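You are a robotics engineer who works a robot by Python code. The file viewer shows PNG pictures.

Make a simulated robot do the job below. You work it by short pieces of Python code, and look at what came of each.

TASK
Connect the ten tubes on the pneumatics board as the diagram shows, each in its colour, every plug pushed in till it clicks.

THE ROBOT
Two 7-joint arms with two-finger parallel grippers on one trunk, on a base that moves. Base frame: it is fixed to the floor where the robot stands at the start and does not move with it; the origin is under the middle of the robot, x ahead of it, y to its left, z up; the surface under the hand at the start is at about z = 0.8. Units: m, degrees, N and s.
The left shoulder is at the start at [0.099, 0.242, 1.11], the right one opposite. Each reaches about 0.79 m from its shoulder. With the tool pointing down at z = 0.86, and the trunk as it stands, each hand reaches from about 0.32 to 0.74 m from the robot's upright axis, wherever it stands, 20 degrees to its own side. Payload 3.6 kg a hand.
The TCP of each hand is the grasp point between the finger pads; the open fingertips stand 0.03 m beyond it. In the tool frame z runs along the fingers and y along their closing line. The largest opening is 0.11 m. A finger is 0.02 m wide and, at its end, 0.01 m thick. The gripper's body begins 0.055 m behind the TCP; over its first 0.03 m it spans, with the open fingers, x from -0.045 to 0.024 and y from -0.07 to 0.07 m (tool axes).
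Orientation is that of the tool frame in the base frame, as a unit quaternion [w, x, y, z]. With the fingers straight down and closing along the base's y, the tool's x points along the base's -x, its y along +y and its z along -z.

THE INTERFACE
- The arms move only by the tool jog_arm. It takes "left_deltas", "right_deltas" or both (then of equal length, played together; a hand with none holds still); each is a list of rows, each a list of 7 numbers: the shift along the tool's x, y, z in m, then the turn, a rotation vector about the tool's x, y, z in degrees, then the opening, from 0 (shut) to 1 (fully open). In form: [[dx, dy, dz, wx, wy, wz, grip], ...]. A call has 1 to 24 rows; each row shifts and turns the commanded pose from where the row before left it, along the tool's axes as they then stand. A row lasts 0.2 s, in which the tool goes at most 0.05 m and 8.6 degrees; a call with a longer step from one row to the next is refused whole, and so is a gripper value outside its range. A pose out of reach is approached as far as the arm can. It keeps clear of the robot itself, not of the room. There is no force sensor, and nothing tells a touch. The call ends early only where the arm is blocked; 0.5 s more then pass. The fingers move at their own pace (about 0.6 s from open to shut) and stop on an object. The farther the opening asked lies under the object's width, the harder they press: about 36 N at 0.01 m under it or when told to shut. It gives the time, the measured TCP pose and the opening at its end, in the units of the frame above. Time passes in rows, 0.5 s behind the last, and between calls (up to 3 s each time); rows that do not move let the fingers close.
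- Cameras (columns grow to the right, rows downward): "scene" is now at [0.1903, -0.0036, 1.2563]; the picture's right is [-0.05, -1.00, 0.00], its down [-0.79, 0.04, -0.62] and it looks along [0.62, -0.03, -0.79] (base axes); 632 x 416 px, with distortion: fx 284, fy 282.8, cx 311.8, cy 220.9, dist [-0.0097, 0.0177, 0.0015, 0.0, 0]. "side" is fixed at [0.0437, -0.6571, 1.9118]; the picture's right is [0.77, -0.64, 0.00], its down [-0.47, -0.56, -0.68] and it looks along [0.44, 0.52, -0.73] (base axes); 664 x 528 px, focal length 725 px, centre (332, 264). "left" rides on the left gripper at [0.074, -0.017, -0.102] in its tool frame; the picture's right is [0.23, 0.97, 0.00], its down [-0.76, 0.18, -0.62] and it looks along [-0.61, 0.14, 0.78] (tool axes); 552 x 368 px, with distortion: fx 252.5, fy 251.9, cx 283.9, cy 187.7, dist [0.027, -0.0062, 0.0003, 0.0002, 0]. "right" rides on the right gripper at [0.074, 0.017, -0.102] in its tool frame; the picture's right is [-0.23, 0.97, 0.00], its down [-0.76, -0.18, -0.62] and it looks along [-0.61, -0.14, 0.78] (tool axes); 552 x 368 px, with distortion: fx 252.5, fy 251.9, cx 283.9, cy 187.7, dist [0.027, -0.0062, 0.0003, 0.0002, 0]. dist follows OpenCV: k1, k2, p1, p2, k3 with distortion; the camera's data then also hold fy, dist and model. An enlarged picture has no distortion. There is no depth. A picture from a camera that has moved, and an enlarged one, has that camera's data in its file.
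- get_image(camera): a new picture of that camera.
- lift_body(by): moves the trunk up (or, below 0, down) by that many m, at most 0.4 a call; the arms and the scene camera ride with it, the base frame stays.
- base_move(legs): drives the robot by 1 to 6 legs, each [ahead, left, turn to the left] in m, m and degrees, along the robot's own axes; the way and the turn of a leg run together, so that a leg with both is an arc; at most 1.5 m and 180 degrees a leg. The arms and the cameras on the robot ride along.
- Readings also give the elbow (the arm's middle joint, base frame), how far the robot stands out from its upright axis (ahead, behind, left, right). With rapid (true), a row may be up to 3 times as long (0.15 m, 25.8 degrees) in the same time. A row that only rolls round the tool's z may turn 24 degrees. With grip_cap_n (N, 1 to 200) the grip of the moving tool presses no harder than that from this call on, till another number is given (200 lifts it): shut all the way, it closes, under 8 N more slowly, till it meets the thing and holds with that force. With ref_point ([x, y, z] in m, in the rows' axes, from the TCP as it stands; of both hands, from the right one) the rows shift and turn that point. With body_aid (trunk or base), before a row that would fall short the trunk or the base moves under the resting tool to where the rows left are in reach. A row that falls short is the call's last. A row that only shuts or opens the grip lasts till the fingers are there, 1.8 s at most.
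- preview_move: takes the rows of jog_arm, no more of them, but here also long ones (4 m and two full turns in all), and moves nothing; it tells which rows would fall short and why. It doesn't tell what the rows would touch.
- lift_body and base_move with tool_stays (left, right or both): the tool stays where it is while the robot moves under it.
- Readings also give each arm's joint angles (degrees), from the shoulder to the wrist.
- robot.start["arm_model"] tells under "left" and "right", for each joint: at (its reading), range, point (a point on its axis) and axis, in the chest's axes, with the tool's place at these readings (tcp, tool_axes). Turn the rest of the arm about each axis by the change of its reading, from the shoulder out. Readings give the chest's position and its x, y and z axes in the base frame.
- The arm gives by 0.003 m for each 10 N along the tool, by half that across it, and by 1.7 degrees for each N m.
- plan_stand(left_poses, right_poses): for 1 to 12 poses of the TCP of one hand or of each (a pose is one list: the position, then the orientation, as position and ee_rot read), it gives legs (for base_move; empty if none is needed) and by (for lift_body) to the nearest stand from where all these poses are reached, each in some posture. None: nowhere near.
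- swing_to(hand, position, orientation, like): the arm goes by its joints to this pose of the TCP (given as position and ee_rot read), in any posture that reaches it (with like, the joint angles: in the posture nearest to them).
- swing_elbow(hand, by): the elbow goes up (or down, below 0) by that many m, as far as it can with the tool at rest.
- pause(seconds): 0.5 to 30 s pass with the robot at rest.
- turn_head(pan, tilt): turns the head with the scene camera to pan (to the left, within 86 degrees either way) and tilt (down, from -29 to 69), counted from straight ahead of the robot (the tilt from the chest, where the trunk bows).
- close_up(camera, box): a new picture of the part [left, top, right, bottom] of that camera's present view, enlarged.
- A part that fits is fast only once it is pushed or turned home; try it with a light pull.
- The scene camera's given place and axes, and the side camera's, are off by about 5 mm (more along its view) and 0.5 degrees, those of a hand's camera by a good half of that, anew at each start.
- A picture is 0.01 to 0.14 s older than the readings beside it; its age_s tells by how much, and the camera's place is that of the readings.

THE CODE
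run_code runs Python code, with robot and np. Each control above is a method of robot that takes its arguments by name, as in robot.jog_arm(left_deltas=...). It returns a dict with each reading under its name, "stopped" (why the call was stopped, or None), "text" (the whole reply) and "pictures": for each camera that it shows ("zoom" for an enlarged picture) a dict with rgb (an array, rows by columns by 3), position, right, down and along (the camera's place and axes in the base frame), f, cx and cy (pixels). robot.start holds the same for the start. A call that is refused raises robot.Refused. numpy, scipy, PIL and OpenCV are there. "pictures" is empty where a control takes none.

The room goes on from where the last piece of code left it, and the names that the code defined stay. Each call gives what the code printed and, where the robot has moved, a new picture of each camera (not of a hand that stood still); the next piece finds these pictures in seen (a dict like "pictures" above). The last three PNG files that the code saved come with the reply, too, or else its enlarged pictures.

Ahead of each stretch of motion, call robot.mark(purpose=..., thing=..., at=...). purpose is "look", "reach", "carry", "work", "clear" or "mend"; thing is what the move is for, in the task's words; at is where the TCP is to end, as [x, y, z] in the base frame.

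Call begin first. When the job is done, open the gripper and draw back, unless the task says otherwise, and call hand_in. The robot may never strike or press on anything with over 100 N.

Request:
begin()

```text
The code runs in /workdir/runs/start0.
time_s: 0.0
left_position: [0.4739, 0.1808, 1.129]
left_ee_rot: [-0.001, 0.0, 1.0, 0.0]
left_width: 0.11
left_joint angles: [138.3, 39.0, -98.7, 99.5, 162.4, -123.4, 103.7]
left_elbow: [0.3121, 0.417, 1.2603]
right_position: [0.376, -0.1676, 1.0809]
right_ee_rot: [-0.001, 0.001, 1.0, 0.0]
right_width: 0.1097
right_joint angles: [127.1, 45.7, -83.1, 125.1, -104.6, 123.5, -140.2]
right_elbow: [0.3147, -0.4455, 1.2132]
trunk travel left (down, up): [-0.227, 0.536]
robot x, y, heading: [0.0007, 0.0008, 0.1]
stands out: [0.529, 0.27, 0.484, 0.51]
chest position: [0.0797, -0.0003, 1.1142]
chest axes: [[0.9754, 0.0, -0.2206], [0.0, 1.0, 0.0], [0.2206, 0.0, 0.9754]]
head pan, tilt: [-2.6, 51.8]
at 0 s; pictures: scene, right, left, side
```

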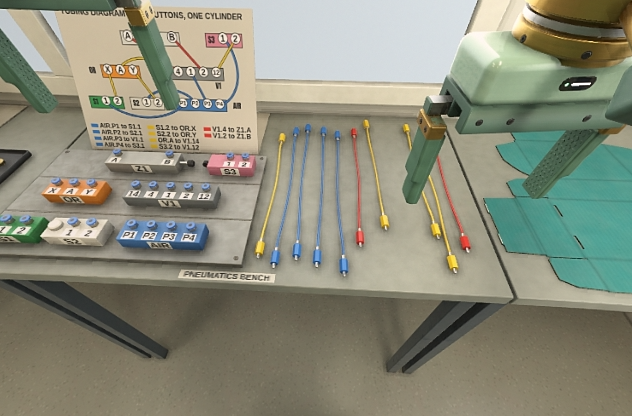

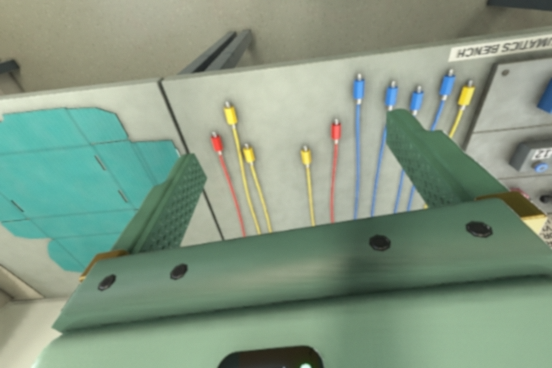

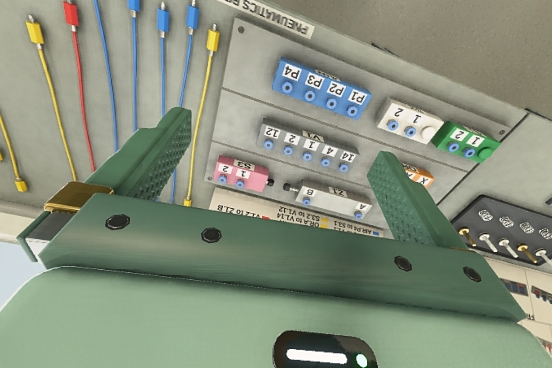

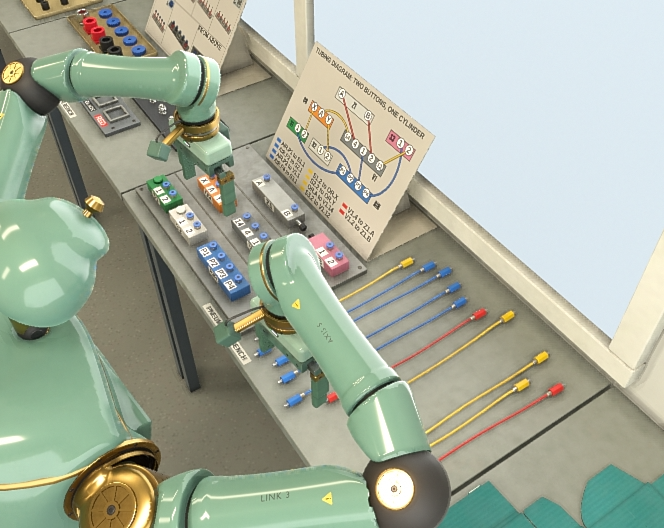

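```python
import cv2, json
from PIL import Image
def save(p,name):
    Image.fromarray(np.asarray(p['rgb']).astype(np.uint8)).save(name)
r=robot.close_up(camera='side',box=[260,30,450,270]); z=r['pictures']['zoom']; save(z,'a.png'); print({k:v for k,v in z.items() if k!='rgb'}, z['rgb'].shape)
r=robot.close_up(camera='scene',box=[60,0,270,160]); z=r['pictures']['zoom']; save(z,'b.png'); print({k:v for k,v in z.items() if k!='rgb'}, z['rgb'].shape)
r=robot.close_up(camera='scene',box=[0,140,280,290]); z=r['pictures']['zoom']; save(z,'c.png'); print({k:v for k,v in z.items() if k!='rgb'}, z['rgb'].shape)
print(r['text'])
print({k:v for k,v in robot.start.items() if k!='pictures'})
for c,p in robot.start['pictures'].items(): print(c,{k:v for k,v in p.items() if k!='rgb'})
```

```text
{'position': array([ 0.0437, -0.6571,  1.9118]), 'right': array([ 0.7669, -0.6418,  0.    ]), 'down': array([-0.4689, -0.5603, -0.6828]), 'along': array([ 0.4382,  0.5236, -0.7306]), 'f': 1595.7, 'cx': 281.4, 'cy': 514.8, 'age_s': 0.096} (528, 664, 3)
{'position': array([ 0.1903, -0.0036,  1.2563]), 'right': array([-0.0461, -0.9989,  0.    ]), 'down': array([-0.7856,  0.0363, -0.6177]), 'along': array([ 0.617 , -0.0285, -0.7865]), 'f': 731.4, 'cx': 692.9, 'cy': 572.7, 'age_s': 0.034} (415, 632, 3)
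{'position': array([ 0.1903, -0.0036,  1.2563]), 'right': array([-0.0461, -0.9989,  0.    ]), 'down': array([-0.7856,  0.0363, -0.6177]), 'along': array([ 0.617 , -0.0285, -0.7865]), 'f': 650.2, 'cx': 704.7, 'cy': 221.4, 'age_s': 0.034} (415, 632, 3)
2.29 times; it has an f, cx and cy of its own
{'stopped': None, 'text': 'time_s: 0.0\nleft_position: [0.4739, 0.1808, 1.129]\nleft_ee_rot: [-0.001, 0.0, 1.0, 0.0]\nleft_width: 0.11\nleft_joint angles: [138.3, 39.0, -98.7, 99.5, 162.4, -123.4, 103.7]\nleft_elbow: [0.3121, 0.417, 1.2603]\nright_position: [0.376, -0.1676, 1.0809]\nright_ee_rot: [-0.001, 0.001, 1.0, 0.0]\nright_width: 0.1097\nright_joint angles: [127.1, 45.7, -83.1, 125.1, -104.6, 123.5, -140.2]\nright_elbow: [0.3147, -0.4455, 1.2132]\ntrunk travel left (down, up): [-0.227, 0.536]\nrobot x, y, heading: [0.0007, 0.0008, 0.1]\nstands out: [0.529, 0.27, 0.484, 0.51]\nchest position: [0.0797, -0.0003, 1.1142]\nchest axes: [[0.9754, 0.0, -0.2206], [0.0, 1.0, 0.0], [0.2206, 0.0, 0.9754]]\nhead pan, tilt: [-2.6, 51.8]', 'time_s': 0.0, 'left_position': [0.4739, 0.1808, 1.129], 'left_ee_rot': [-0.001, 0.0, 1.0, 0.0], 'left_width': 0.11, 'left_joint angles': [138.3, 39.0, -98.7, 99.5, 162.4, -123.4, 103.7], 'left_elbow': [0.3121, 0.417, 1.2603], 'right_position': [0.376, -0.1676, 1.0809], 'right_ee_rot': [-0.001, 0.001, 1.0, 0.0], 'right_width': 0.1097, 'right_joint angles': [127.1, 45.7, -83.1, 125.1, -104.6, 123.5, -140.2], 'right_elbow': [0.3147, -0.4455, 1.2132], 'trunk travel left (down, up)': [-0.227, 0.536], 'robot x, y, heading': [0.0007, 0.0008, 0.1], 'stands out': [0.529, 0.27, 0.484, 0.51], 'chest position': [0.0797, -0.0003, 1.1142], 'chest axes': [[0.9754, 0.0, -0.2206], [0.0, 1.0, 0.0], [0.2206, 0.0, 0.9754]], 'head pan, tilt': [-2.6, 51.8], 'arm_model': {'left':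 {'at': [138.34, 39.01, -98.68, 99.49, 162.39, -123.36, 103.72], 'range': [[-66.0, 170.0], [-23.0, 147.0], [-147.0, 147.0], [2.0, 144.0], [-164.0, 164.0], [-164.0, 164.0], [-172.0, 172.0]], 'point': [[0.0193, 0.1737, 0.0002], [0.0193, 0.2417, 0.0002], [0.0676, 0.3006, 0.0545], [0.1957, 0.4157, 0.192], [0.253, 0.3507, 0.2348], [0.338, 0.182, 0.2865], [0.3501, 0.182, 0.2329]], 'axis': [[0.0, -1.0, 0.0], [-0.7475, 0.0, 0.6643], [-0.5162, -0.6294, -0.5808], [0.6758, 0.1172, -0.7277], [-0.4338, 0.8614, -0.2641], [-0.9309, 0.2046, 0.3026], [-0.2202, -0.0001, 0.9754]], 'slides': [False, False, False, False, False, False, False], 'tcp': [0.3798, 0.182, 0.1012], 'tool_axes': [[-0.9755, -0.0008, -0.2202], [-0.0008, 1.0, -0.0001], [0.2202, 0.0001, -0.9754]]}, 'right': {'at': [127.1, 45.75, -83.12, 125.13, -104.64, 123.51, -140.17], 'range': [[-66.0, 170.0], [-23.0, 147.0], [-147.0, 147.0], [2.0, 144.0], [-164.0, 164.0], [-164.0, 164.0], [-172.0, 172.0]], 'point': [[0.0193, -0.1737, 0.0002], [0.0193, -0.2417, 0.0002], [0.0714, -0.3087, 0.0396], [0.2073, -0.445, 0.1469], [0.2366, -0.3602, 0.183], [0.2532, -0.1685, 0.2195], [0.2653, -0.1685, 0.1659]], 'axis': [[0.0, -1.0, 0.0], [0.6037, 0.0, -0.7972], [0.5563, -0.7163, 0.4213], [-0.6677, -0.0835, 0.7397], [0.0844, 0.9788, 0.1867], [-0.4313, 0.6646, -0.6102], [0.2201, -0.0002, -0.9755]], 'slides': [False, False, False, False, False, False, False], 'tcp': [0.295, -0.1686, 0.0342], 'tool_axes': [[-0.9755, -0.0006, -0.2201], [-0.0005, 1.0, -0.0003], [0.2201, -0.0002, -0.9755]]}}}
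scene {'position': array([ 0.1903, -0.0036,  1.2563]), 'right': array([-0.0461, -0.9989,  0.    ]), 'down': array([-0.7856,  0.0363, -0.6177]), 'along': array([ 0.617 , -0.0285, -0.7865]), 'f': 284.0, 'cx': 311.8, 'cy': 220.9, 'fy': 282.8, 'dist': array([-0.0097,  0.0177,  0.0015,  0.    ,  0.    ]), 'model': 'radial', 'age_s': 0.034}
right {'position': array([ 0.3022, -0.1523,  1.1852]), 'right': array([ 2.262e-01,  9.741e-01, -5.000e-04]), 'down': array([ 0.7624, -0.1768,  0.6225]), 'along': array([ 0.6064, -0.1412, -0.7826]), 'f': 252.5, 'cx': 283.9, 'cy': 187.7, 'fy': 251.9, 'dist': array([ 0.027 , -0.0062,  0.0003,  0.0002,  0.    ]), 'model': 'radial', 'age_s': 0.032}
left {'position': array([0.402 , 0.1651, 1.2312]), 'right': array([-0.2288,  0.9735,  0.0016]), 'down': array([0.7619, 0.1779, 0.6227]), 'along': array([ 0.606 ,  0.1437, -0.7824]), 'f': 252.5, 'cx': 283.9, 'cy': 187.7, 'fy': 251.9, 'dist': array([ 0.027 , -0.0062,  0.0003,  0.0002,  0.    ]), 'model': 'radial', 'age_s': 0.036}
side {'position': array([ 0.0437, -0.6571,  1.9118]), 'right': array([ 0.7669, -0.6418,  0.    ]), 'down': array([-0.4689, -0.5603, -0.6828]), 'along': array([ 0.4382,  0.5236, -0.7306]), 'f': 725.3, 'cx': 332.0, 'cy': 264.0, 'age_s': 0.096}
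at 0 s; pictures: a.png, b.png, c.png
```

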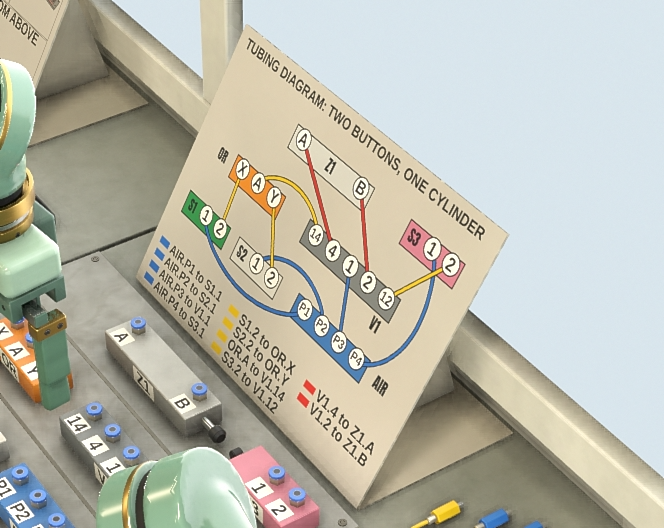

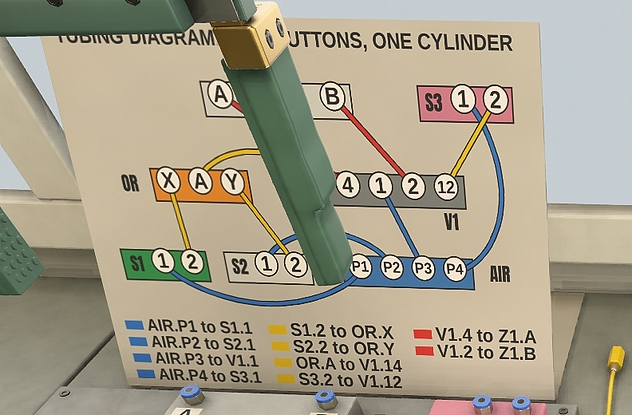

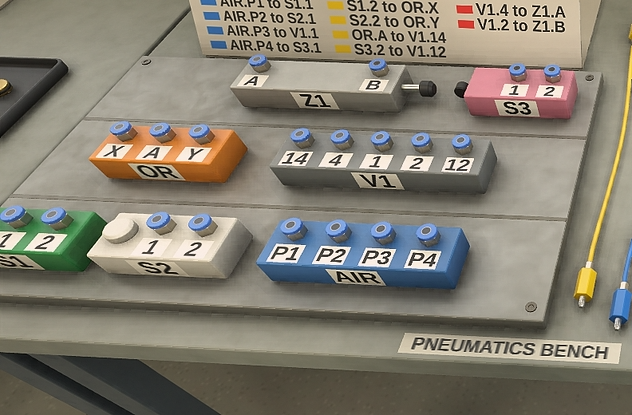

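```python
def zoom(cam,box,name=None):
    r=robot.close_up(camera=cam,box=list(box)); z=r['pictures']['zoom']
    if name: save(z,name)
    return z
za=zoom('scene',[240,105,480,285],'a.png')
zb=zoom('scene',[245,220,365,290],'b.png')
zc=zoom('side',[380,240,570,410],'c.png')
```

```text
at 0 s; pictures: a.png, b.png, c.png
```

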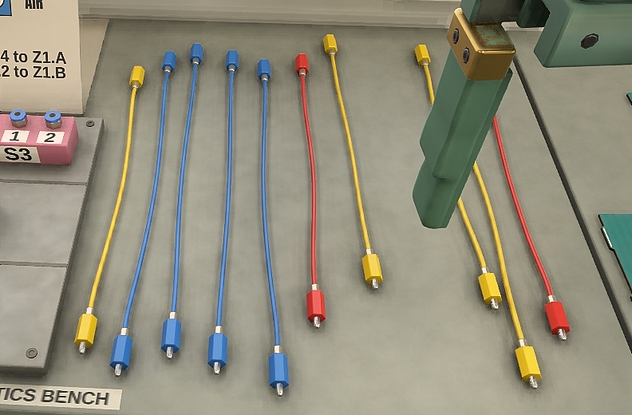

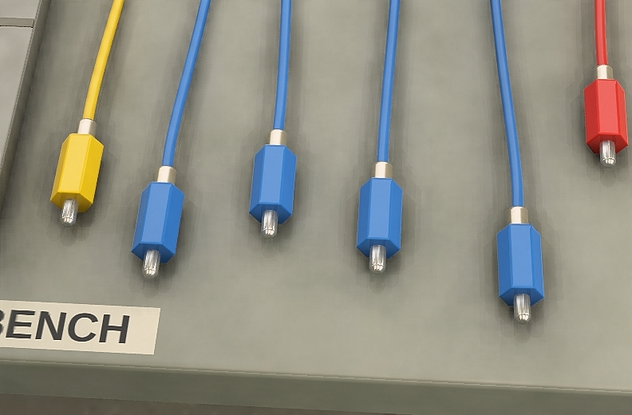

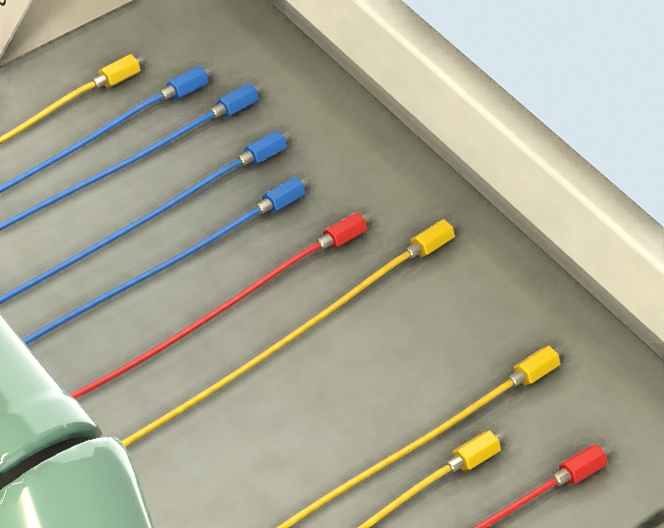

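```python
Z={}
Z['s_air']=zoom('scene',[112,200,218,262],'a.png')
Z['sd_air']=zoom('side',[170,205,280,305],'b.png')
Z['l_air']=zoom('left',[265,45,380,125],'c.png')
for k in Z: print(k,{kk:v for kk,v in Z[k].items() if kk in('f','cx','cy')})
```

```text
s_air {'f': 1691.7, 'cx': 1190.9, 'cy': 147.9}
sd_air {'f': 3829.8, 'cx': 897.0, 'cy': 311.5}
l_air {'f': 1183.0, 'cx': 96.3, 'cy': 664.9}
at 0 s; pictures: a.png, b.png, c.png
```

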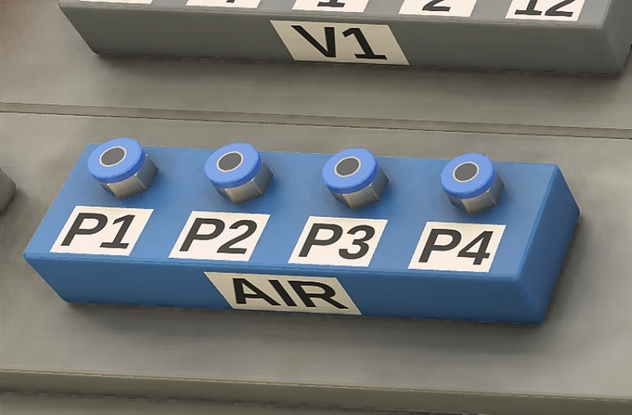

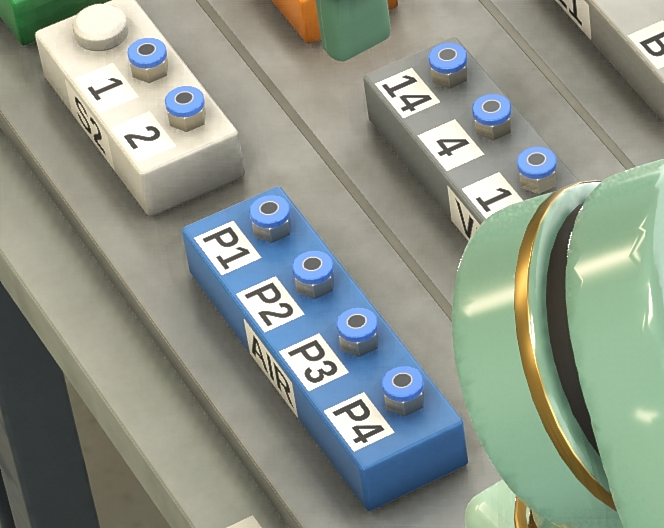

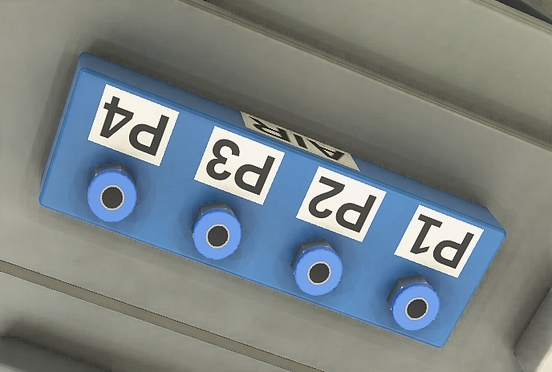

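```python
from scipy.spatial.transform import Rotation as Rot
from scipy import ndimage as ndi
from scipy.optimize import least_squares
np.set_printoptions(precision=4,suppress=True,linewidth=160)
def camR(p): 
    M=np.array([p['right'],p['down'],p['along']],float).T
    U,S,Vt=np.linalg.svd(M); return U@Vt
def Kof(p): return np.array([[p['f'],0,p['cx']],[0,p.get('fy',p['f']),p['cy']],[0,0,1.]])
def ray(p,uv):
    uv=np.array(uv,float).reshape(1,1,2)
    d=p.get('dist',None)
    n=cv2.undistortPoints(uv,Kof(p),None if d is None else np.array(d,float)).ravel()
    v=camR(p)@np.array([n[0],n[1],1.]); return np.array(p['position'],float), v/np.linalg.norm(v)
def proj(p,X):
    X=np.array(X,float).reshape(-1,3); Xc=(X-np.array(p['position']))@camR(p)
    d=p.get('dist',None)
    uv,_=cv2.projectPoints(Xc.reshape(-1,1,3),np.zeros(3),np.zeros(3),Kof(p),None if d is None else np.array(d,float))
    return uv.reshape(-1,2).squeeze()
def onz(p,uv,z):
    o,v=ray(p,uv); return o+v*(z-o[2])/v[2]
def tri(rays):
    A=np.zeros((3,3));b=np.zeros(3)
    for o,v in rays:
        P=np.eye(3)-np.outer(v,v);A+=P;b+=P@o
    X=np.linalg.solve(A,b)
    return X,[float(np.linalg.norm(np.cross(X-o,v))) for o,v in rays]
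a=[(113,157),(230,161),(348,166),(466,172)]
b=[(269,209),(312,264),(356,321),(402,381)]
c=[(416,308),(318,272),(216,236),(112,197)]
for i in range(4):
    print(tri([ray(Z['s_air'],a[i]),ray(Z['sd_air'],b[i]),ray(Z['l_air'],c[i])]))
```

```text
(array([0.5281, 0.3095, 0.8435]), [0.005070318009879441, 0.0031906902430708277, 0.0030695925649307557])
(array([0.5235, 0.2723, 0.8452]), [0.004740291282248298, 0.003115228906407231, 0.0028473283043289363])
(array([0.5194, 0.2357, 0.8459]), [0.004370670411491733, 0.00277426073990997, 0.0026547812233693323])
(array([0.5156, 0.1998, 0.8454]), [0.003939797963168067, 0.0026969111295476623, 0.0023525313035994986])
at 0 s; pictures: none, as the robot has not moved
```

```python
SZ={'scene':(632,416),'side':(664,528),'left':(552,368),'right':(552,368)}
def cur(cam):
    return robot.get_image(camera=cam)['pictures'][cam]
def zoom_at(cam,X,mag=6,name=None,p=None):
    if p is None: p=cur(cam)
    uv=proj(p,X); W,H=SZ[cam]; w,h=W/mag/2,H/mag/2
    u=min(max(uv[0],w),W-w); v=min(max(uv[1],h),H-h)
    return zoom(cam,[int(round(u-w)),int(round(v-h)),int(round(u+w)),int(round(v+h))],name)
P0={c:cur(c) for c in SZ}
for nm,uv in dict(S1_1=(5,217),S1_2=(25,218),S2_1=(71,221),S2_2=(91,222),ORX=(55,180),ORA=(74,181),ORY=(91,182),V14=(134,184),V12=(206,185),ZA=(116,153),ZB=(168,154),S31=(230,156),S32=(245,156),P1=(131,223),P4=(191,226)).items():
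    print(nm,onz(P0['scene'],uv,0.845))
zoom('scene',[240,215,345,284],'a.png')
zoom('right',[340,55,480,135],'b.png')
zoom('left',[110,0,230,70],'c.png')
```

```text
S1_1 [0.5494 0.5456 0.845 ]
S1_2 [0.5452 0.5093 0.845 ]
S2_1 [0.5339 0.4238 0.845 ]
S2_2 [0.5297 0.3866 0.845 ]
ORX [0.6465 0.5077 0.845 ]
ORA [0.6418 0.4681 0.845 ]
ORY [0.6372 0.4323 0.845 ]
V14 [0.6271 0.3422 0.845 ]
V12 [0.617  0.1937 0.845 ]
ZA [0.7311 0.4171 0.845 ]
ZB [0.722  0.2984 0.845 ]
S31 [0.708  0.1569 0.845 ]
S32 [0.7064 0.1231 0.845 ]
P1 [0.5238 0.3129 0.845 ]
P4 [0.5115 0.2014 0.845 ]
at 0 s; pictures: a.png, b.png, c.png
```

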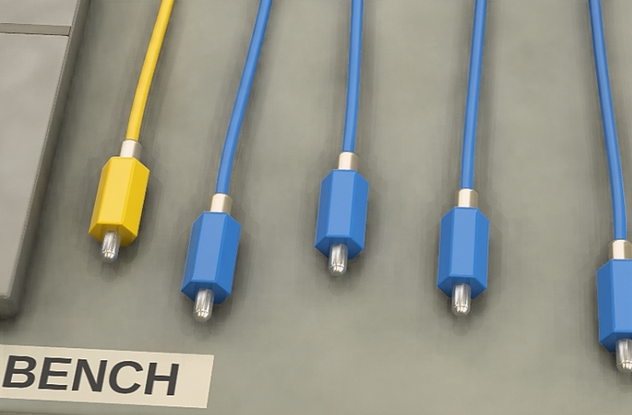

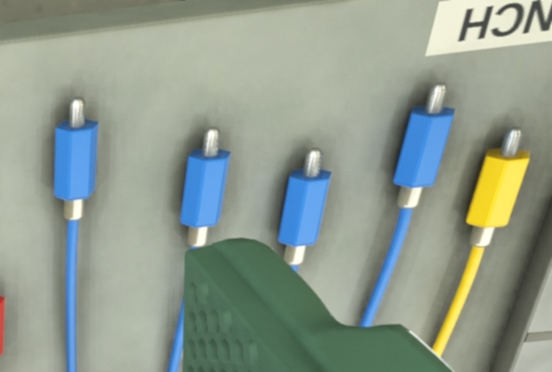

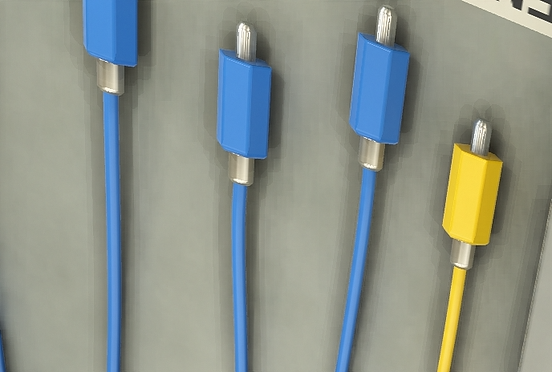

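```python
near_uv=[(260,248),(275,258),(296,251),(317,257),(344,266),(360,237),(384,221),(436,230),(452,262),(465,243)]
far_uv=[(282,137),(296,131),(308,128),(323,131),(337,135),(354,132),(367,123),(406,128),(None),(None)]
for i in range(10):
    n=onz(P0['scene'],near_uv[i],0.808)
    f=onz(P0['scene'],far_uv[i],0.808) if far_uv[i] else None
    print(i,n,f,None if f is None else np.linalg.norm(n-f))
for uv in [(407,263),(429,267),(445,272),(454,287),(460,302),(480,314),(507,316),(542,358),(522,385),(557,389)]:
    print(onz(P0['side'],uv,0.808))
zl=zoom('left',[120,0,212,61],'a.png')
zs=zoom('scene',[260,105,365,174],'b.png')
zd=zoom('side',[390,245,500,333],'c.png')
print(zl['f'],zs['f'],zd['f'])
```

```text
0 [0.482  0.0797 0.808 ] [0.8265 0.0453 0.808 ] 0.346222668517554
1 [0.459 0.051 0.808] [0.8517 0.0083 0.808 ] 0.39495172864516986
2 [0.4723 0.0127 0.808 ] [ 0.8641 -0.0244  0.808 ] 0.3935319653686961
3 [ 0.4576 -0.0254  0.808 ] [ 0.8483 -0.0641  0.808 ] 0.39260959108021043
4 [ 0.4368 -0.0725  0.808 ] [ 0.8286 -0.0997  0.808 ] 0.3927678328984412
5 [ 0.4983 -0.1105  0.808 ] [ 0.84   -0.1465  0.808 ] 0.34359505774678567
6 [ 0.5351 -0.1646  0.808 ] [ 0.8806 -0.1883  0.808 ] 0.3462257201284029
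7 [ 0.5082 -0.262   0.808 ] [ 0.8522 -0.2901  0.808 ] 0.34510181026411774
8 [ 0.4361 -0.2681  0.808 ] None None
9 [ 0.4756 -0.3072  0.808 ] None None
[0.8275 0.0358 0.808 ]
[ 0.8546 -0.0017  0.808 ]
[ 0.8699 -0.0329  0.808 ]
[ 0.8541 -0.0733  0.808 ]
[ 0.8344 -0.1084  0.808 ]
[ 0.8419 -0.1546  0.808 ]
[ 0.8786 -0.1918  0.808 ]
[ 0.8515 -0.2997  0.808 ]
[ 0.7768 -0.3146  0.808 ]
[ 0.8183 -0.3605  0.808 ]
1537.4 1691.3 4352.0
at 0 s; pictures: a.png, b.png, c.png
```

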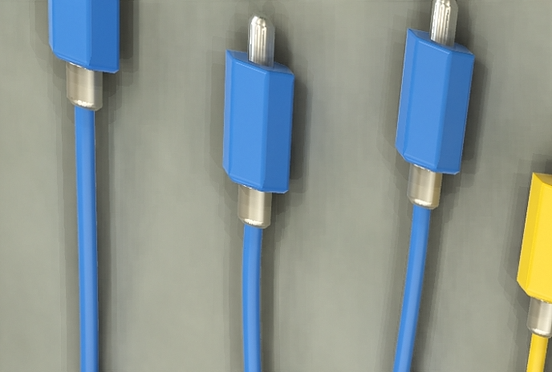

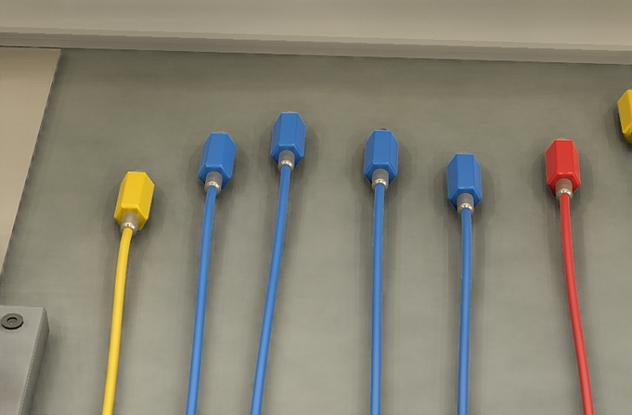

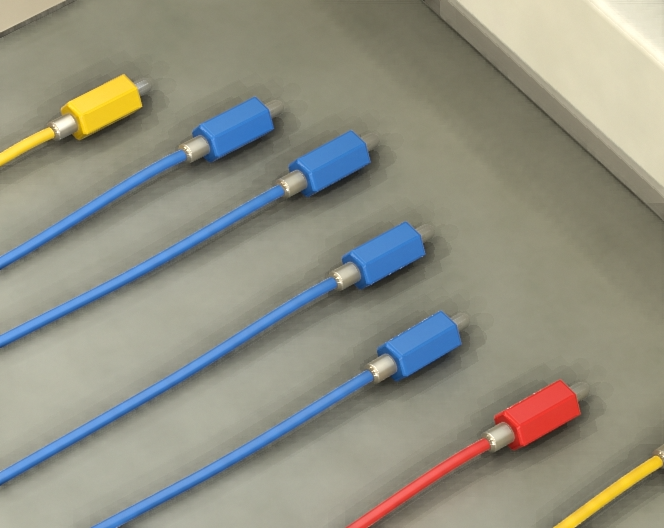

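```python
zoom('side',[135,85,275,225],'a.png')
zoom('side',[200,230,400,420],'b.png')
zoom('scene',[390,0,632,215],'c.png')
for uv in [(165,355),(395,372),(410,372)]:
    print('floor',onz(P0['scene'],uv,0.0))
for uv in [(0,271),(250,284),(515,297),(300,113),(632,150)]:
    print('edge',onz(P0['scene'],uv,0.8))
```

```text
floor [0.5039 0.5841 0.    ]
floor [ 0.3978 -0.3432  0.    ]
floor [ 0.3952 -0.4025  0.    ]
edge [0.4616 0.5374 0.8   ]
edge [0.4134 0.0937 0.8   ]
edge [ 0.3694 -0.3548  0.8   ]
edge [ 0.953  -0.0042  0.8   ]
edge [ 0.739  -0.8296  0.8   ]
at 0 s; pictures: a.png, b.png, c.png
```

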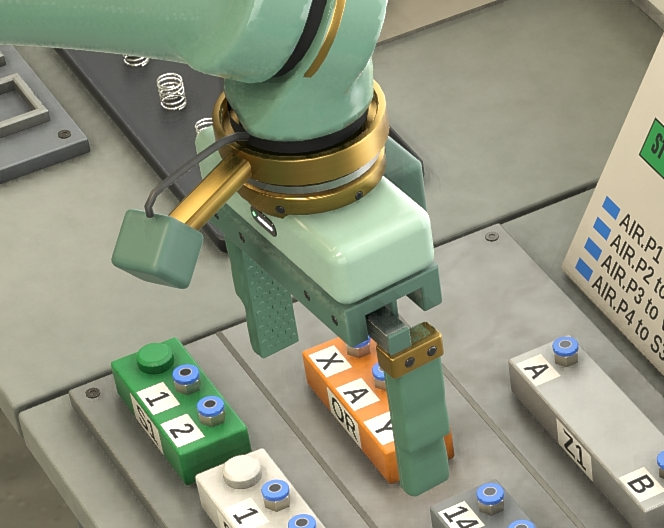

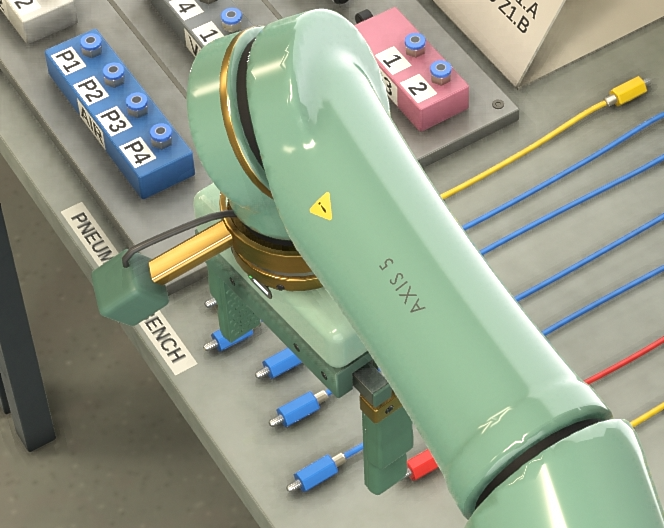

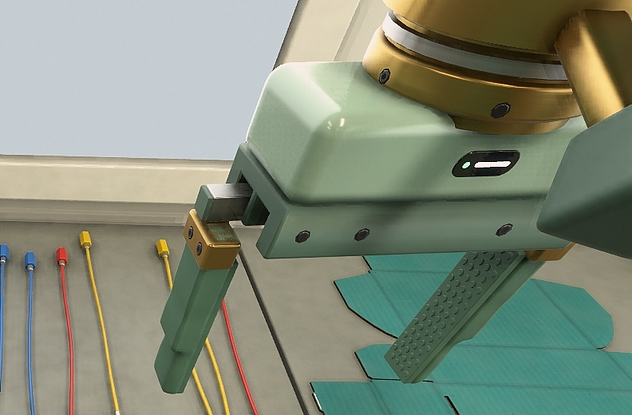

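```python
PORT0={'S1.1':(0.5494,0.5456),'S1.2':(0.5452,0.5093),'S2.1':(0.5339,0.4238),'S2.2':(0.5297,0.3866),
'P1':(0.5238,0.3129),'P2':(0.5197,0.2757),'P3':(0.5156,0.2386),'P4':(0.5115,0.2014),
'OR.X':(0.6465,0.5077),'OR.A':(0.6418,0.4681),'OR.Y':(0.6372,0.4323),
'V1.14':(0.6271,0.3422),'V1.4':(0.6246,0.305),'V1.1':(0.622,0.268),'V1.2':(0.6195,0.231),'V1.12':(0.617,0.1937),
'Z1.A':(0.7311,0.4171),'Z1.B':(0.722,0.2984),'S3.1':(0.708,0.1569),'S3.2':(0.7064,0.1231)}
PORT={k:np.array([v[0],v[1],0.845]) for k,v in PORT0.items()}
def blueness(rgb):
    a=rgb.astype(float); return (a[...,2]-a[...,0])/(a[...,2]+a[...,0]+30)
def holes(z,thr=0.2):
    """centres of non-blue islands inside blue collars"""
    b=ndi.gaussian_filter(blueness(z['rgb']),0.6); m=b>thr
    lab,n=ndi.label(~m); out=[]
    g=z['rgb'].astype(float).mean(2)
    for i,s in enumerate(ndi.find_objects(lab)):
        mm=lab[s]==i+1; A=mm.sum()
        if A<40 or A>12000: continue
        if s[0].start==0 or s[1].start==0 or s[0].stop==m.shape[0] or s[1].stop==m.shape[1]: continue
        mm=ndi.binary_fill_holes(mm)
        yy,xx=np.nonzero(mm); C=np.cov(np.array([xx,yy])); ev=np.linalg.eigvalsh(C)
        if ev[0]<=0: continue
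        fill=mm.sum()/(4*np.pi*np.sqrt(ev[0]*ev[1]))
        if fill<0.975: continue
        cy,cx=yy.mean()+s[0].start,xx.mean()+s[1].start
        if g[int(round(cy)),int(round(cx))]>130: continue
        out.append((cx,cy,2*np.sqrt(ev[1]),2*np.sqrt(ev[0])))
    return out
def meta(z): return {k:v for k,v in z.items() if k!='rgb'}
OBS=[]
def observe_ports(cam,names=None,tol=0.013,p=None,store=True,mag=6,tag=None):
    if p is None: p=cur(cam)
    W,H=SZ[cam]; got={}
    for nm in (names or PORT):
        X=PORT[nm]
        if (X-p['position'])@p['along']<0.03: continue
        uv=proj(p,X)
        if not(3<uv[0]<W-3 and 3<uv[1]<H-3): continue
        z=zoom_at(cam,X,mag,p=p); uvz=proj(z,X); d=(X-z['position'])@z['along']
        best=None
        for h in holes(z):
            e=np.hypot(h[0]-uvz[0],h[1]-uvz[1])*d/z['f']; r=h[2]*d/z['f']
            if e<tol and 0.0025<r<0.006 and (best is None or e<best[0]): best=(e,h,r)
        if best:
            got[nm]=dict(cam=cam,name=nm,uv=np.array(best[1][:2]),p=meta(z),r=best[2],tag=tag)
            if store: OBS.append(got[nm])
    return got
import time
t=time.time()
for c in ['scene','side','left','right']:
    g=observe_ports(c,tag=c+'0')
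    print(c,{k:round(v['r']*1000,2) for k,v in g.items()},time.time()-t)
```

```text
scene {'S2.1': np.float64(5.19), 'S2.2': np.float64(5.02), 'P1': np.float64(4.8), 'P2': np.float64(4.68), 'P3': np.float64(4.57), 'P4': np.float64(4.51), 'V1.14': np.float64(4.78), 'V1.4': np.float64(4.67), 'V1.1': np.float64(4.62), 'V1.2': np.float64(4.57), 'V1.12': np.float64(4.5), 'Z1.A': np.float64(4.86), 'Z1.B': np.float64(4.48), 'S3.1': np.float64(4.31), 'S3.2': np.float64(4.28)} 18.225329875946045
side {'S1.1': np.float64(4.2), 'S1.2': np.float64(4.19), 'S2.1': np.float64(4.29), 'S2.2': np.float64(4.22), 'P1': np.float64(4.28), 'P2': np.float64(4.24), 'P3': np.float64(4.18), 'P4': np.float64(4.13), 'V1.14': np.float64(4.22), 'V1.4': np.float64(4.22), 'V1.1': np.float64(4.2), 'Z1.B': np.float64(4.18), 'S3.1': np.float64(4.2), 'S3.2': np.float64(4.19)} 35.4978506565094
left {'S1.1': np.float64(4.76), 'S1.2': np.float64(4.76), 'S2.1': np.float64(4.55), 'S2.2': np.float64(4.45), 'P1': np.float64(4.33), 'P2': np.float64(4.25), 'P3': np.float64(4.16), 'P4': np.float64(4.17), 'V1.14': np.float64(4.22), 'V1.4': np.float64(4.17), 'V1.1': np.float64(4.09), 'V1.2': np.float64(4.07), 'V1.12': np.float64(4.07), 'Z1.A': np.float64(4.26), 'Z1.B': np.float64(4.11), 'S3.1': np.float64(4.13), 'S3.2': np.float64(4.22)} 50.981566429138184
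right {} 53.34933400154114
at 0 s; pictures: 088_zoom.png, 089_zoom.png, 090_zoom.png
```

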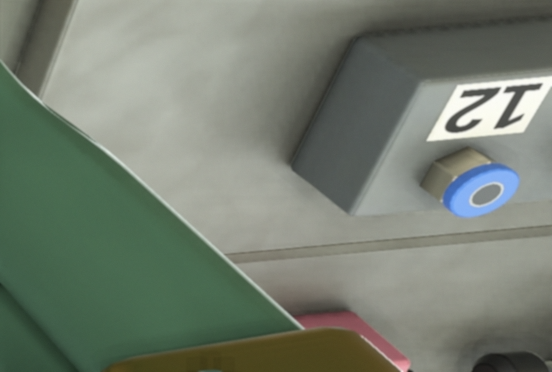

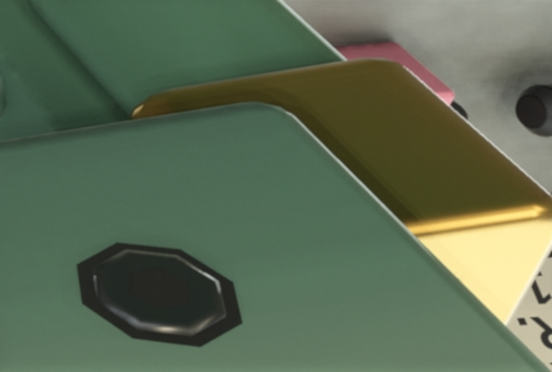

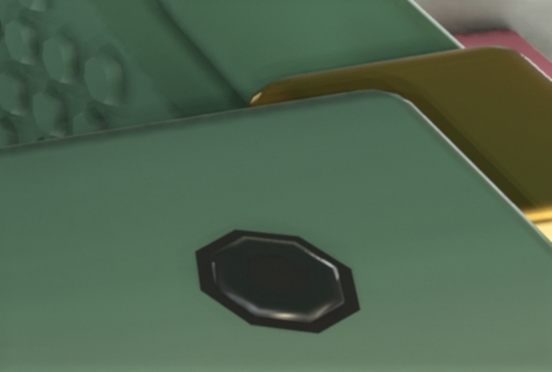

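```python
CAL={c:np.zeros(6) for c in SZ}   # translation (m) and rotation (rad) in the camera's own axes
def corr(p,cam,cal=None):
    d=(cal or CAL)[cam]; R=camR(p); q=dict(p)
    q['position']=np.array(p['position'])+R@d[:3]
    R2=R@Rot.from_rotvec(d[3:]).as_matrix()
    q['right'],q['down'],q['along']=R2.T
    return q
def pin(p,X):
    Xc=(np.atleast_2d(X)-p['position'])@np.array([p['right'],p['down'],p['along']]).T
    return np.c_[p['f']*Xc[:,0]/Xc[:,2]+p['cx'],p['f']*Xc[:,1]/Xc[:,2]+p['cy']]
def ba0():
    names=list(PORT); cams=list(SZ)
    def unpack(x):
        cal={c:x[6*i:6*i+6] for i,c in enumerate(cams)}
        P={n:np.r_[x[25+2*i:27+2*i],x[24]] for i,n in enumerate(names)}
        return cal,P
    def res(x):
        cal,P=unpack(x); r=[]
        for o in OBS: r+=list((pin(corr(o['p'],o['cam'],cal),P[o['name']])[0]-o['uv']-0.5)/0.5)
        for c in cams:
            s=1 if c in('scene','side') else 0.55
            r+=list(cal[c][:3]/(np.array([.003,.003,.005])*s))+list(cal[c][3:]/(np.radians(0.35)*s))
        for n in names: r+=list((P[n][:2]-np.array(PORT0[n]))/0.05)
        return np.array(r)
    x0=np.r_[np.zeros(24),0.845,np.array([PORT[n][:2] for n in names]).ravel()]
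    s=least_squares(res,x0,x_scale=0.001,loss='soft_l1'); cal,P=unpack(s.x)
    return cal,P,s
cal,P,s=ba0()
for c in cal: print(c,cal[c][:3]*1000,np.degrees(cal[c][3:]))
for n in P: print(n,P[n])
r=s.fun[:2*len(OBS)].reshape(-1,2)*0.5
print(np.abs(r).max(),r.std())
```

```text
scene [-0.572   0.8335  5.9761] [0.1989 0.2561 0.3452]
side [ 0.3441 -0.2515 -0.4649] [-0.0394 -0.1426 -0.0879]
left [ 0.0681  0.0953 -1.2976] [ 0.0226  0.0438 -0.0196]
right [-0.  0.  0.] [ 0. -0.  0.]
S1.1 [0.5503 0.5328 0.8486]
S1.2 [0.5467 0.4989 0.8486]
S2.1 [0.5373 0.4131 0.8486]
S2.2 [0.5335 0.3792 0.8486]
P1 [0.5255 0.3052 0.8486]
P2 [0.5216 0.2694 0.8486]
P3 [0.5177 0.2335 0.8486]
P4 [0.5137 0.1975 0.8486]
OR.X [0.6465 0.5077 0.8486]
OR.A [0.6418 0.4681 0.8486]
OR.Y [0.6372 0.4323 0.8486]
V1.14 [0.6294 0.3323 0.8486]
V1.4 [0.6254 0.2963 0.8486]
V1.1 [0.6215 0.2604 0.8486]
V1.2 [0.6176 0.2245 0.8486]
V1.12 [0.6137 0.1886 0.8486]
Z1.A [0.7387 0.4092 0.8486]
Z1.B [0.7256 0.2895 0.8486]
S3.1 [0.7106 0.1518 0.8486]
S3.2 [0.7069 0.1178 0.8486]
0.1985847634891229 0.07510249590347128
at 0 s; pictures: none, as the robot has not moved
```

```python
CAL.update(cal); PORT.update(P)
bx=np.array([np.cos(np.radians(-6.25)),np.sin(np.radians(-6.25)),0]); by=np.array([-bx[1],bx[0],0])
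for nm,(x,y) in {'OR.X':(0,0),'OR.A':(0,0),'OR.Y':(0,0)}.items():
    pass
pc=corr(P0['scene'],'scene')
for nm,uv in {'OR.X':(55,180),'OR.A':(74,181),'OR.Y':(91,182)}.items():
    PORT[nm]=onz(pc,uv,0.8486)
g=observe_ports('scene',['OR.X','OR.A','OR.Y'],tol=0.02); print(g.keys())
COL=['y','b','b','b','b','r','y','y','y','r']
def colscore(rgb,c):
    a=rgb.astype(float); R,G,B=a[...,0],a[...,1],a[...,2]
    if c=='b': return (B-R)/(B+R+30)/0.40
    if c=='r': return (R-G)/(R+G+30)/0.48
    if c=='y': return (R-B)/(R+B+30)/0.62*(G<1.02*R)
from skimage import measure
```

```text
dict_keys([])
Traceback (most recent call last):
  File "code10", line 16, in <module>
    from skimage import measure
ModuleNotFoundError: No module named 'skimage'
at 0 s; pictures: 092_zoom.png, 093_zoom.png, 094_zoom.png
```

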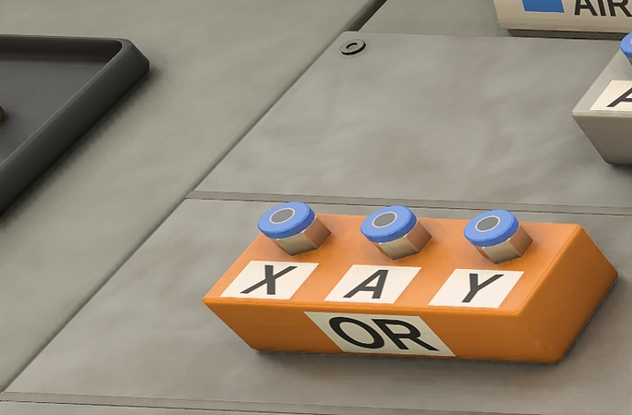

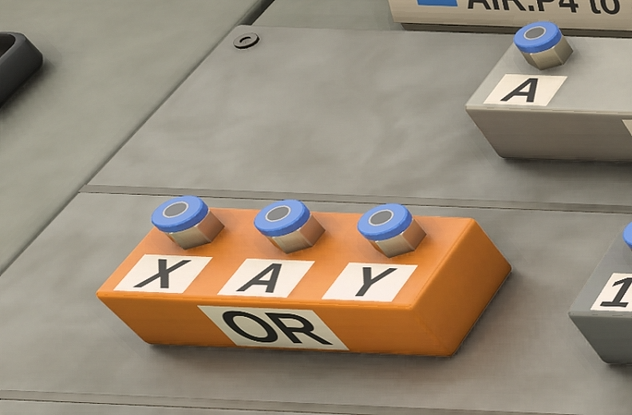

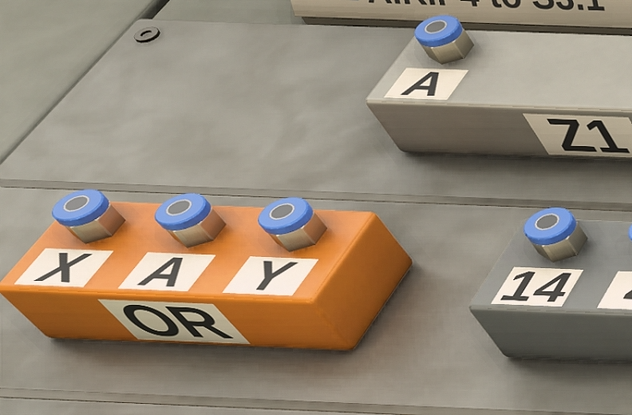

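```python
def holes(z,thr=0.2):
    b=ndi.gaussian_filter(blueness(z['rgb']),0.6); m=b>thr
    lab,n=ndi.label(~m); out=[]
    for i,s in enumerate(ndi.find_objects(lab)):
        mm=lab[s]==i+1; A=mm.sum()
        if A<40 or A>15000: continue
        if s[0].start==0 or s[1].start==0 or s[0].stop==m.shape[0] or s[1].stop==m.shape[1]: continue
        mm=ndi.binary_fill_holes(mm)
        yy,xx=np.nonzero(mm); C=np.cov(np.array([xx,yy])); ev=np.linalg.eigvalsh(C)
        if ev[0]<=0: continue
        fill=mm.sum()/(4*np.pi*np.sqrt(ev[0]*ev[1]))
        if fill<0.98: continue
        cy,cx=yy.mean()+s[0].start,xx.mean()+s[1].start
        out.append((cx,cy,2*np.sqrt(ev[1]),2*np.sqrt(ev[0]),mm.sum()))
    return out
def observe_ports(cam,names=None,tol=0.010,p=None,store=True,mag=6,tag=None):
    if p is None: p=cur(cam)
    pc=corr(p,cam); W,H=SZ[cam]; got={}; zs=[]
    for nm in (names or PORT):
        X=PORT[nm]
        if (X-pc['position'])@pc['along']<0.03: continue
        uv=proj(pc,X)
        if not(3<uv[0]<W-3 and 3<uv[1]<H-3): continue
        z=None
        for zz,hh in zs:
            u=pin(corr(zz,cam),X)[0]; mg=0.012*zz['f']/((X-pc['position'])@pc['along'])
            if mg<u[0]<W-mg and mg<u[1]<H-mg: z,hs=zz,hh
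        if z is None:
            z=zoom_at(cam,X,mag,p=pc); hs=holes(z); zs.append((z,hs))
        zc=corr(z,cam); uvz=pin(zc,X)[0]; D=X-zc['position']; d=D@zc['along']; dist=np.linalg.norm(D)
        best=None
        for h in hs:
            e=np.hypot(h[0]-uvz[0],h[1]-uvz[1])*d/z['f']
            r=np.sqrt(h[4]/np.pi*d**3/z['f']**2/abs(D[2]))
            if e<tol and 0.0036<r<0.0047 and (best is None or e<best[0]): best=(e,h,r)
        if best:
            got[nm]=dict(cam=cam,name=nm,uv=np.array(best[1][:2]),p=meta(z),r=best[2],tag=tag,e=best[0])
            if store: OBS.append(got[nm])
    return got
g=observe_ports('scene',['OR.X','OR.A','OR.Y','S1.2'],tol=0.015,tag='scene0'); print({k:v['r'] for k,v in g.items()})
for k,v in g.items():
    if k.startswith('OR'): PORT[k]=onz(corr(v['p'],'scene'),v['uv']+0.5,0.8486); print(k,PORT[k])

def frame_from(s,roll=0.):
    s=np.array(s,float); s/=np.linalg.norm(s)
    h=np.cross([0,0,1.],s)
    if np.linalg.norm(h)<1e-6: h=np.array([0,1.,0])
    h/=np.linalg.norm(h); u=np.cross(s,h)
    return np.array([s,h*np.cos(roll)+u*np.sin(roll),-h*np.sin(roll)+u*np.cos(roll)]).T
def hexverts(c,R,rad,L):
    a=np.arange(6)*np.pi/3
    loc=np.array([[sx*L/2,rad*np.cos(t),rad*np.sin(t)] for sx in(1,-1) for t in a])
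    return c+loc@R.T
def hull_sd(V,pts):
    idx=cv2.convexHull(V.astype(np.float32),returnPoints=False).ravel(); Hh=V[idx]
    E=np.roll(Hh,-1,0)-Hh; N=np.c_[E[:,1],-E[:,0]]; N/=np.linalg.norm(N,axis=1)[:,None]+1e-12
    if ((Hh.mean(0)-Hh)*N).sum(1).mean()>0: N=-N
    return ((pts[:,None,:]-Hh[None])*N[None]).sum(2).max(1)
def blob_contour(z,col,uv,open_px,up=3):
    sc=colscore(z['rgb'],col); sc=cv2.resize(ndi.gaussian_filter(sc,0.5),None,fx=up,fy=up,interpolation=cv2.INTER_LINEAR)
    m=(sc>0.55).astype(np.uint8); k=int(open_px*up)|1
    mo=cv2.morphologyEx(m,cv2.MORPH_OPEN,cv2.getStructuringElement(cv2.MORPH_ELLIPSE,(k,k)))
    lab,n=ndi.label(mo)
    if n==0: return None
    cen=np.array(ndi.center_of_mass(mo,lab,range(1,n+1)))[:,::-1]/up
    i=np.argmin(np.linalg.norm(cen-uv,axis=1))
    mm=(cv2.dilate((lab==i+1).astype(np.uint8),cv2.getStructuringElement(cv2.MORPH_ELLIPSE,(k//2|1,k//2|1)))&m)
    cs,_=cv2.findContours(mm,cv2.RETR_EXTERNAL,cv2.CHAIN_APPROX_NONE); c=max(cs,key=len)[:,0,:].astype(float)
    d=hull_sd(c,c); c=c[d>-1.5*up]
    c=(c+0.5)/up
    return c[::max(1,len(c)//120)]
N0=[onz(corr(P0['scene'],'scene'),uv,0.812) for uv in near_uv]
F0=[onz(corr(P0['side'],'side'),uv,0.812) for uv in [(407,263),(429,267),(445,272),(454,287),(460,302),(480,314),(507,316),(542,358),(522,385),(557,389)]]
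for i in range(10): print(i,N0[i],F0[i])
```

```text
{'OR.X': np.float64(0.0046848117736798065), 'OR.A': np.float64(0.004616347133054864), 'OR.Y': np.float64(0.00454158109399379), 'S1.2': np.float64(0.00434890763218912)}
OR.X [0.6473 0.496  0.8486]
OR.A [0.6434 0.4601 0.8486]
OR.Y [0.6395 0.4241 0.8486]
0 [0.4818 0.0765 0.812 ] [0.8216 0.0349 0.812 ]
1 [0.459  0.0485 0.812 ] [ 0.8486 -0.0024  0.812 ]
2 [0.4718 0.0107 0.812 ] [ 0.8639 -0.0334  0.812 ]
3 [ 0.4571 -0.0266  0.812 ] [ 0.8484 -0.0736  0.812 ]
4 [ 0.4363 -0.0726  0.812 ] [ 0.8288 -0.1086  0.812 ]
5 [ 0.4965 -0.1104  0.812 ] [ 0.8364 -0.1547  0.812 ]
6 [ 0.5323 -0.1638  0.812 ] [ 0.873  -0.1917  0.812 ]
7 [ 0.5051 -0.2592  0.812 ] [ 0.8464 -0.2992  0.812 ]
8 [ 0.4341 -0.2645  0.812 ] [ 0.772  -0.3143  0.812 ]
9 [ 0.4726 -0.3032  0.812 ] [ 0.8135 -0.3598  0.812 ]
at 0 s; pictures: 096_zoom.png, 097_zoom.png
```

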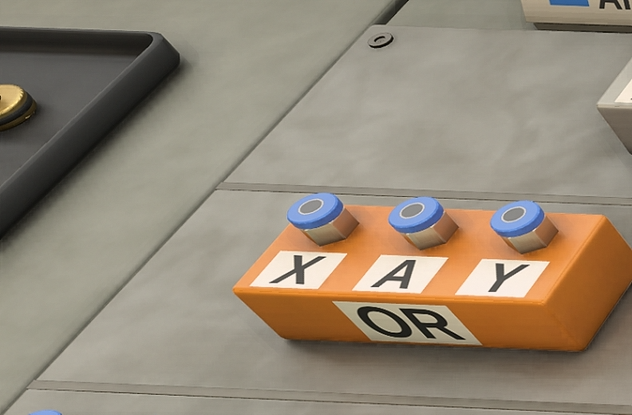

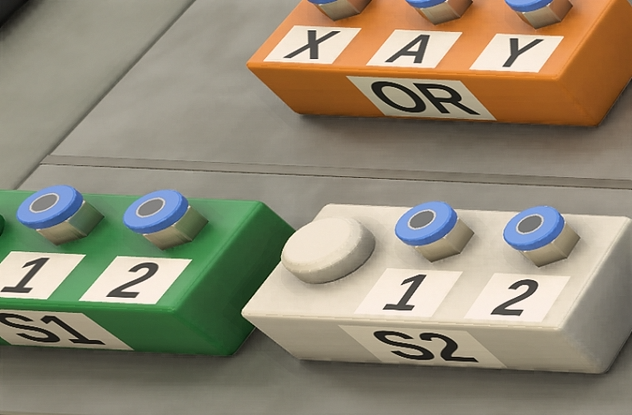

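```python
PLUG={}
for i in range(10):
    d=F0[i]-N0[i]; d/=np.linalg.norm(d)
    PLUG[(i,'N')]=dict(c=N0[i].copy(),s=-d); PLUG[(i,'F')]=dict(c=F0[i].copy(),s=d)
POBS={}
def plug_view(cam,c,col,p=None,mag=6,keep=False):
    if p is None: p=cur(cam)
    pc=corr(p,cam); W,H=SZ[cam]
    if (c-pc['position'])@pc['along']<0.03: return None
    uv=proj(pc,c)
    if not(3<uv[0]<W-3 and 3<uv[1]<H-3): return None
    z=zoom_at(cam,c,mag,p=pc); zc=corr(z,cam); u=pin(zc,c)[0]; d=(c-zc['position'])@zc['along']
    con=blob_contour(z,col,u,0.009*z['f']/d)
    if con is None: return None
    if np.linalg.norm(con.mean(0)-u)*d/z['f']>0.018: return None
    o=dict(cam=cam,p=meta(z),con=con,d=d)
    if keep: o['rgb']=z['rgb']
    return o
for k,v in PLUG.items():
    POBS[k]=[]
    for cam in SZ:
        o=plug_view(cam,v['c'],COL[k[0]],p=P0[cam],keep=True)
        if o: POBS[k].append(o)
    print(k,[o['cam'] for o in POBS[k]])
def sheet(items,name,cell=150,ncol=8):
    ims=[]
    for rgb,pts,V,txt in items:
        c=pts.mean(0); h=max(np.ptp(pts,axis=0).max()*0.9,30); sc=cell/(2*h)
        M=np.array([[sc,0,cell/2-(c[0]-0.5)*sc],[0,sc,cell/2-(c[1]-0.5)*sc]])
        im=cv2.warpAffine(np.ascontiguousarray(rgb),M,(cell,cell))
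        for q in pts: cv2.circle(im,tuple(np.round((q-c)*sc+cell/2).astype(int).tolist()),0,(0,255,0),-1)
        if V is not None:
            for q in V: cv2.circle(im,tuple(np.round((q-c)*sc+cell/2).astype(int).tolist()),1,(255,0,255),-1)
        cv2.putText(im,txt,(2,12),cv2.FONT_HERSHEY_SIMPLEX,0.4,(0,0,0),1); ims.append(im)
    while len(ims)%ncol: ims.append(np.zeros_like(ims[0]))
    Image.fromarray(np.vstack([np.hstack(ims[i:i+ncol]) for i in range(0,len(ims),ncol)])).save(name)
sheet([(o['rgb'],o['con'],None,f"{k[0]}{k[1]} {o['cam']}") for k in POBS for o in POBS[k]],'a.png')
```

```text
(0, 'N') ['scene', 'left', 'right']
(0, 'F') ['scene', 'side', 'left']
(1, 'N') ['scene', 'left', 'right']
(1, 'F') ['scene', 'side']
(2, 'N') ['scene', 'side', 'left', 'right']
(2, 'F') ['scene', 'side']
(3, 'N') ['scene', 'side', 'right']
(3, 'F') ['scene', 'side']
(4, 'N') ['scene', 'side', 'right']
(4, 'F') ['scene', 'side']
(5, 'N') ['scene', 'side', 'left', 'right']
(5, 'F') ['scene', 'side']
(6, 'N') ['scene', 'left', 'right']
(6, 'F') ['scene', 'side']
(7, 'N') ['scene', 'right']
(7, 'F') ['scene', 'side', 'left']
(8, 'N') ['scene', 'right']
(8, 'F') ['side']
(9, 'N') ['scene', 'right']
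(9, 'F') ['side']
at 0 s; pictures: a.png
```

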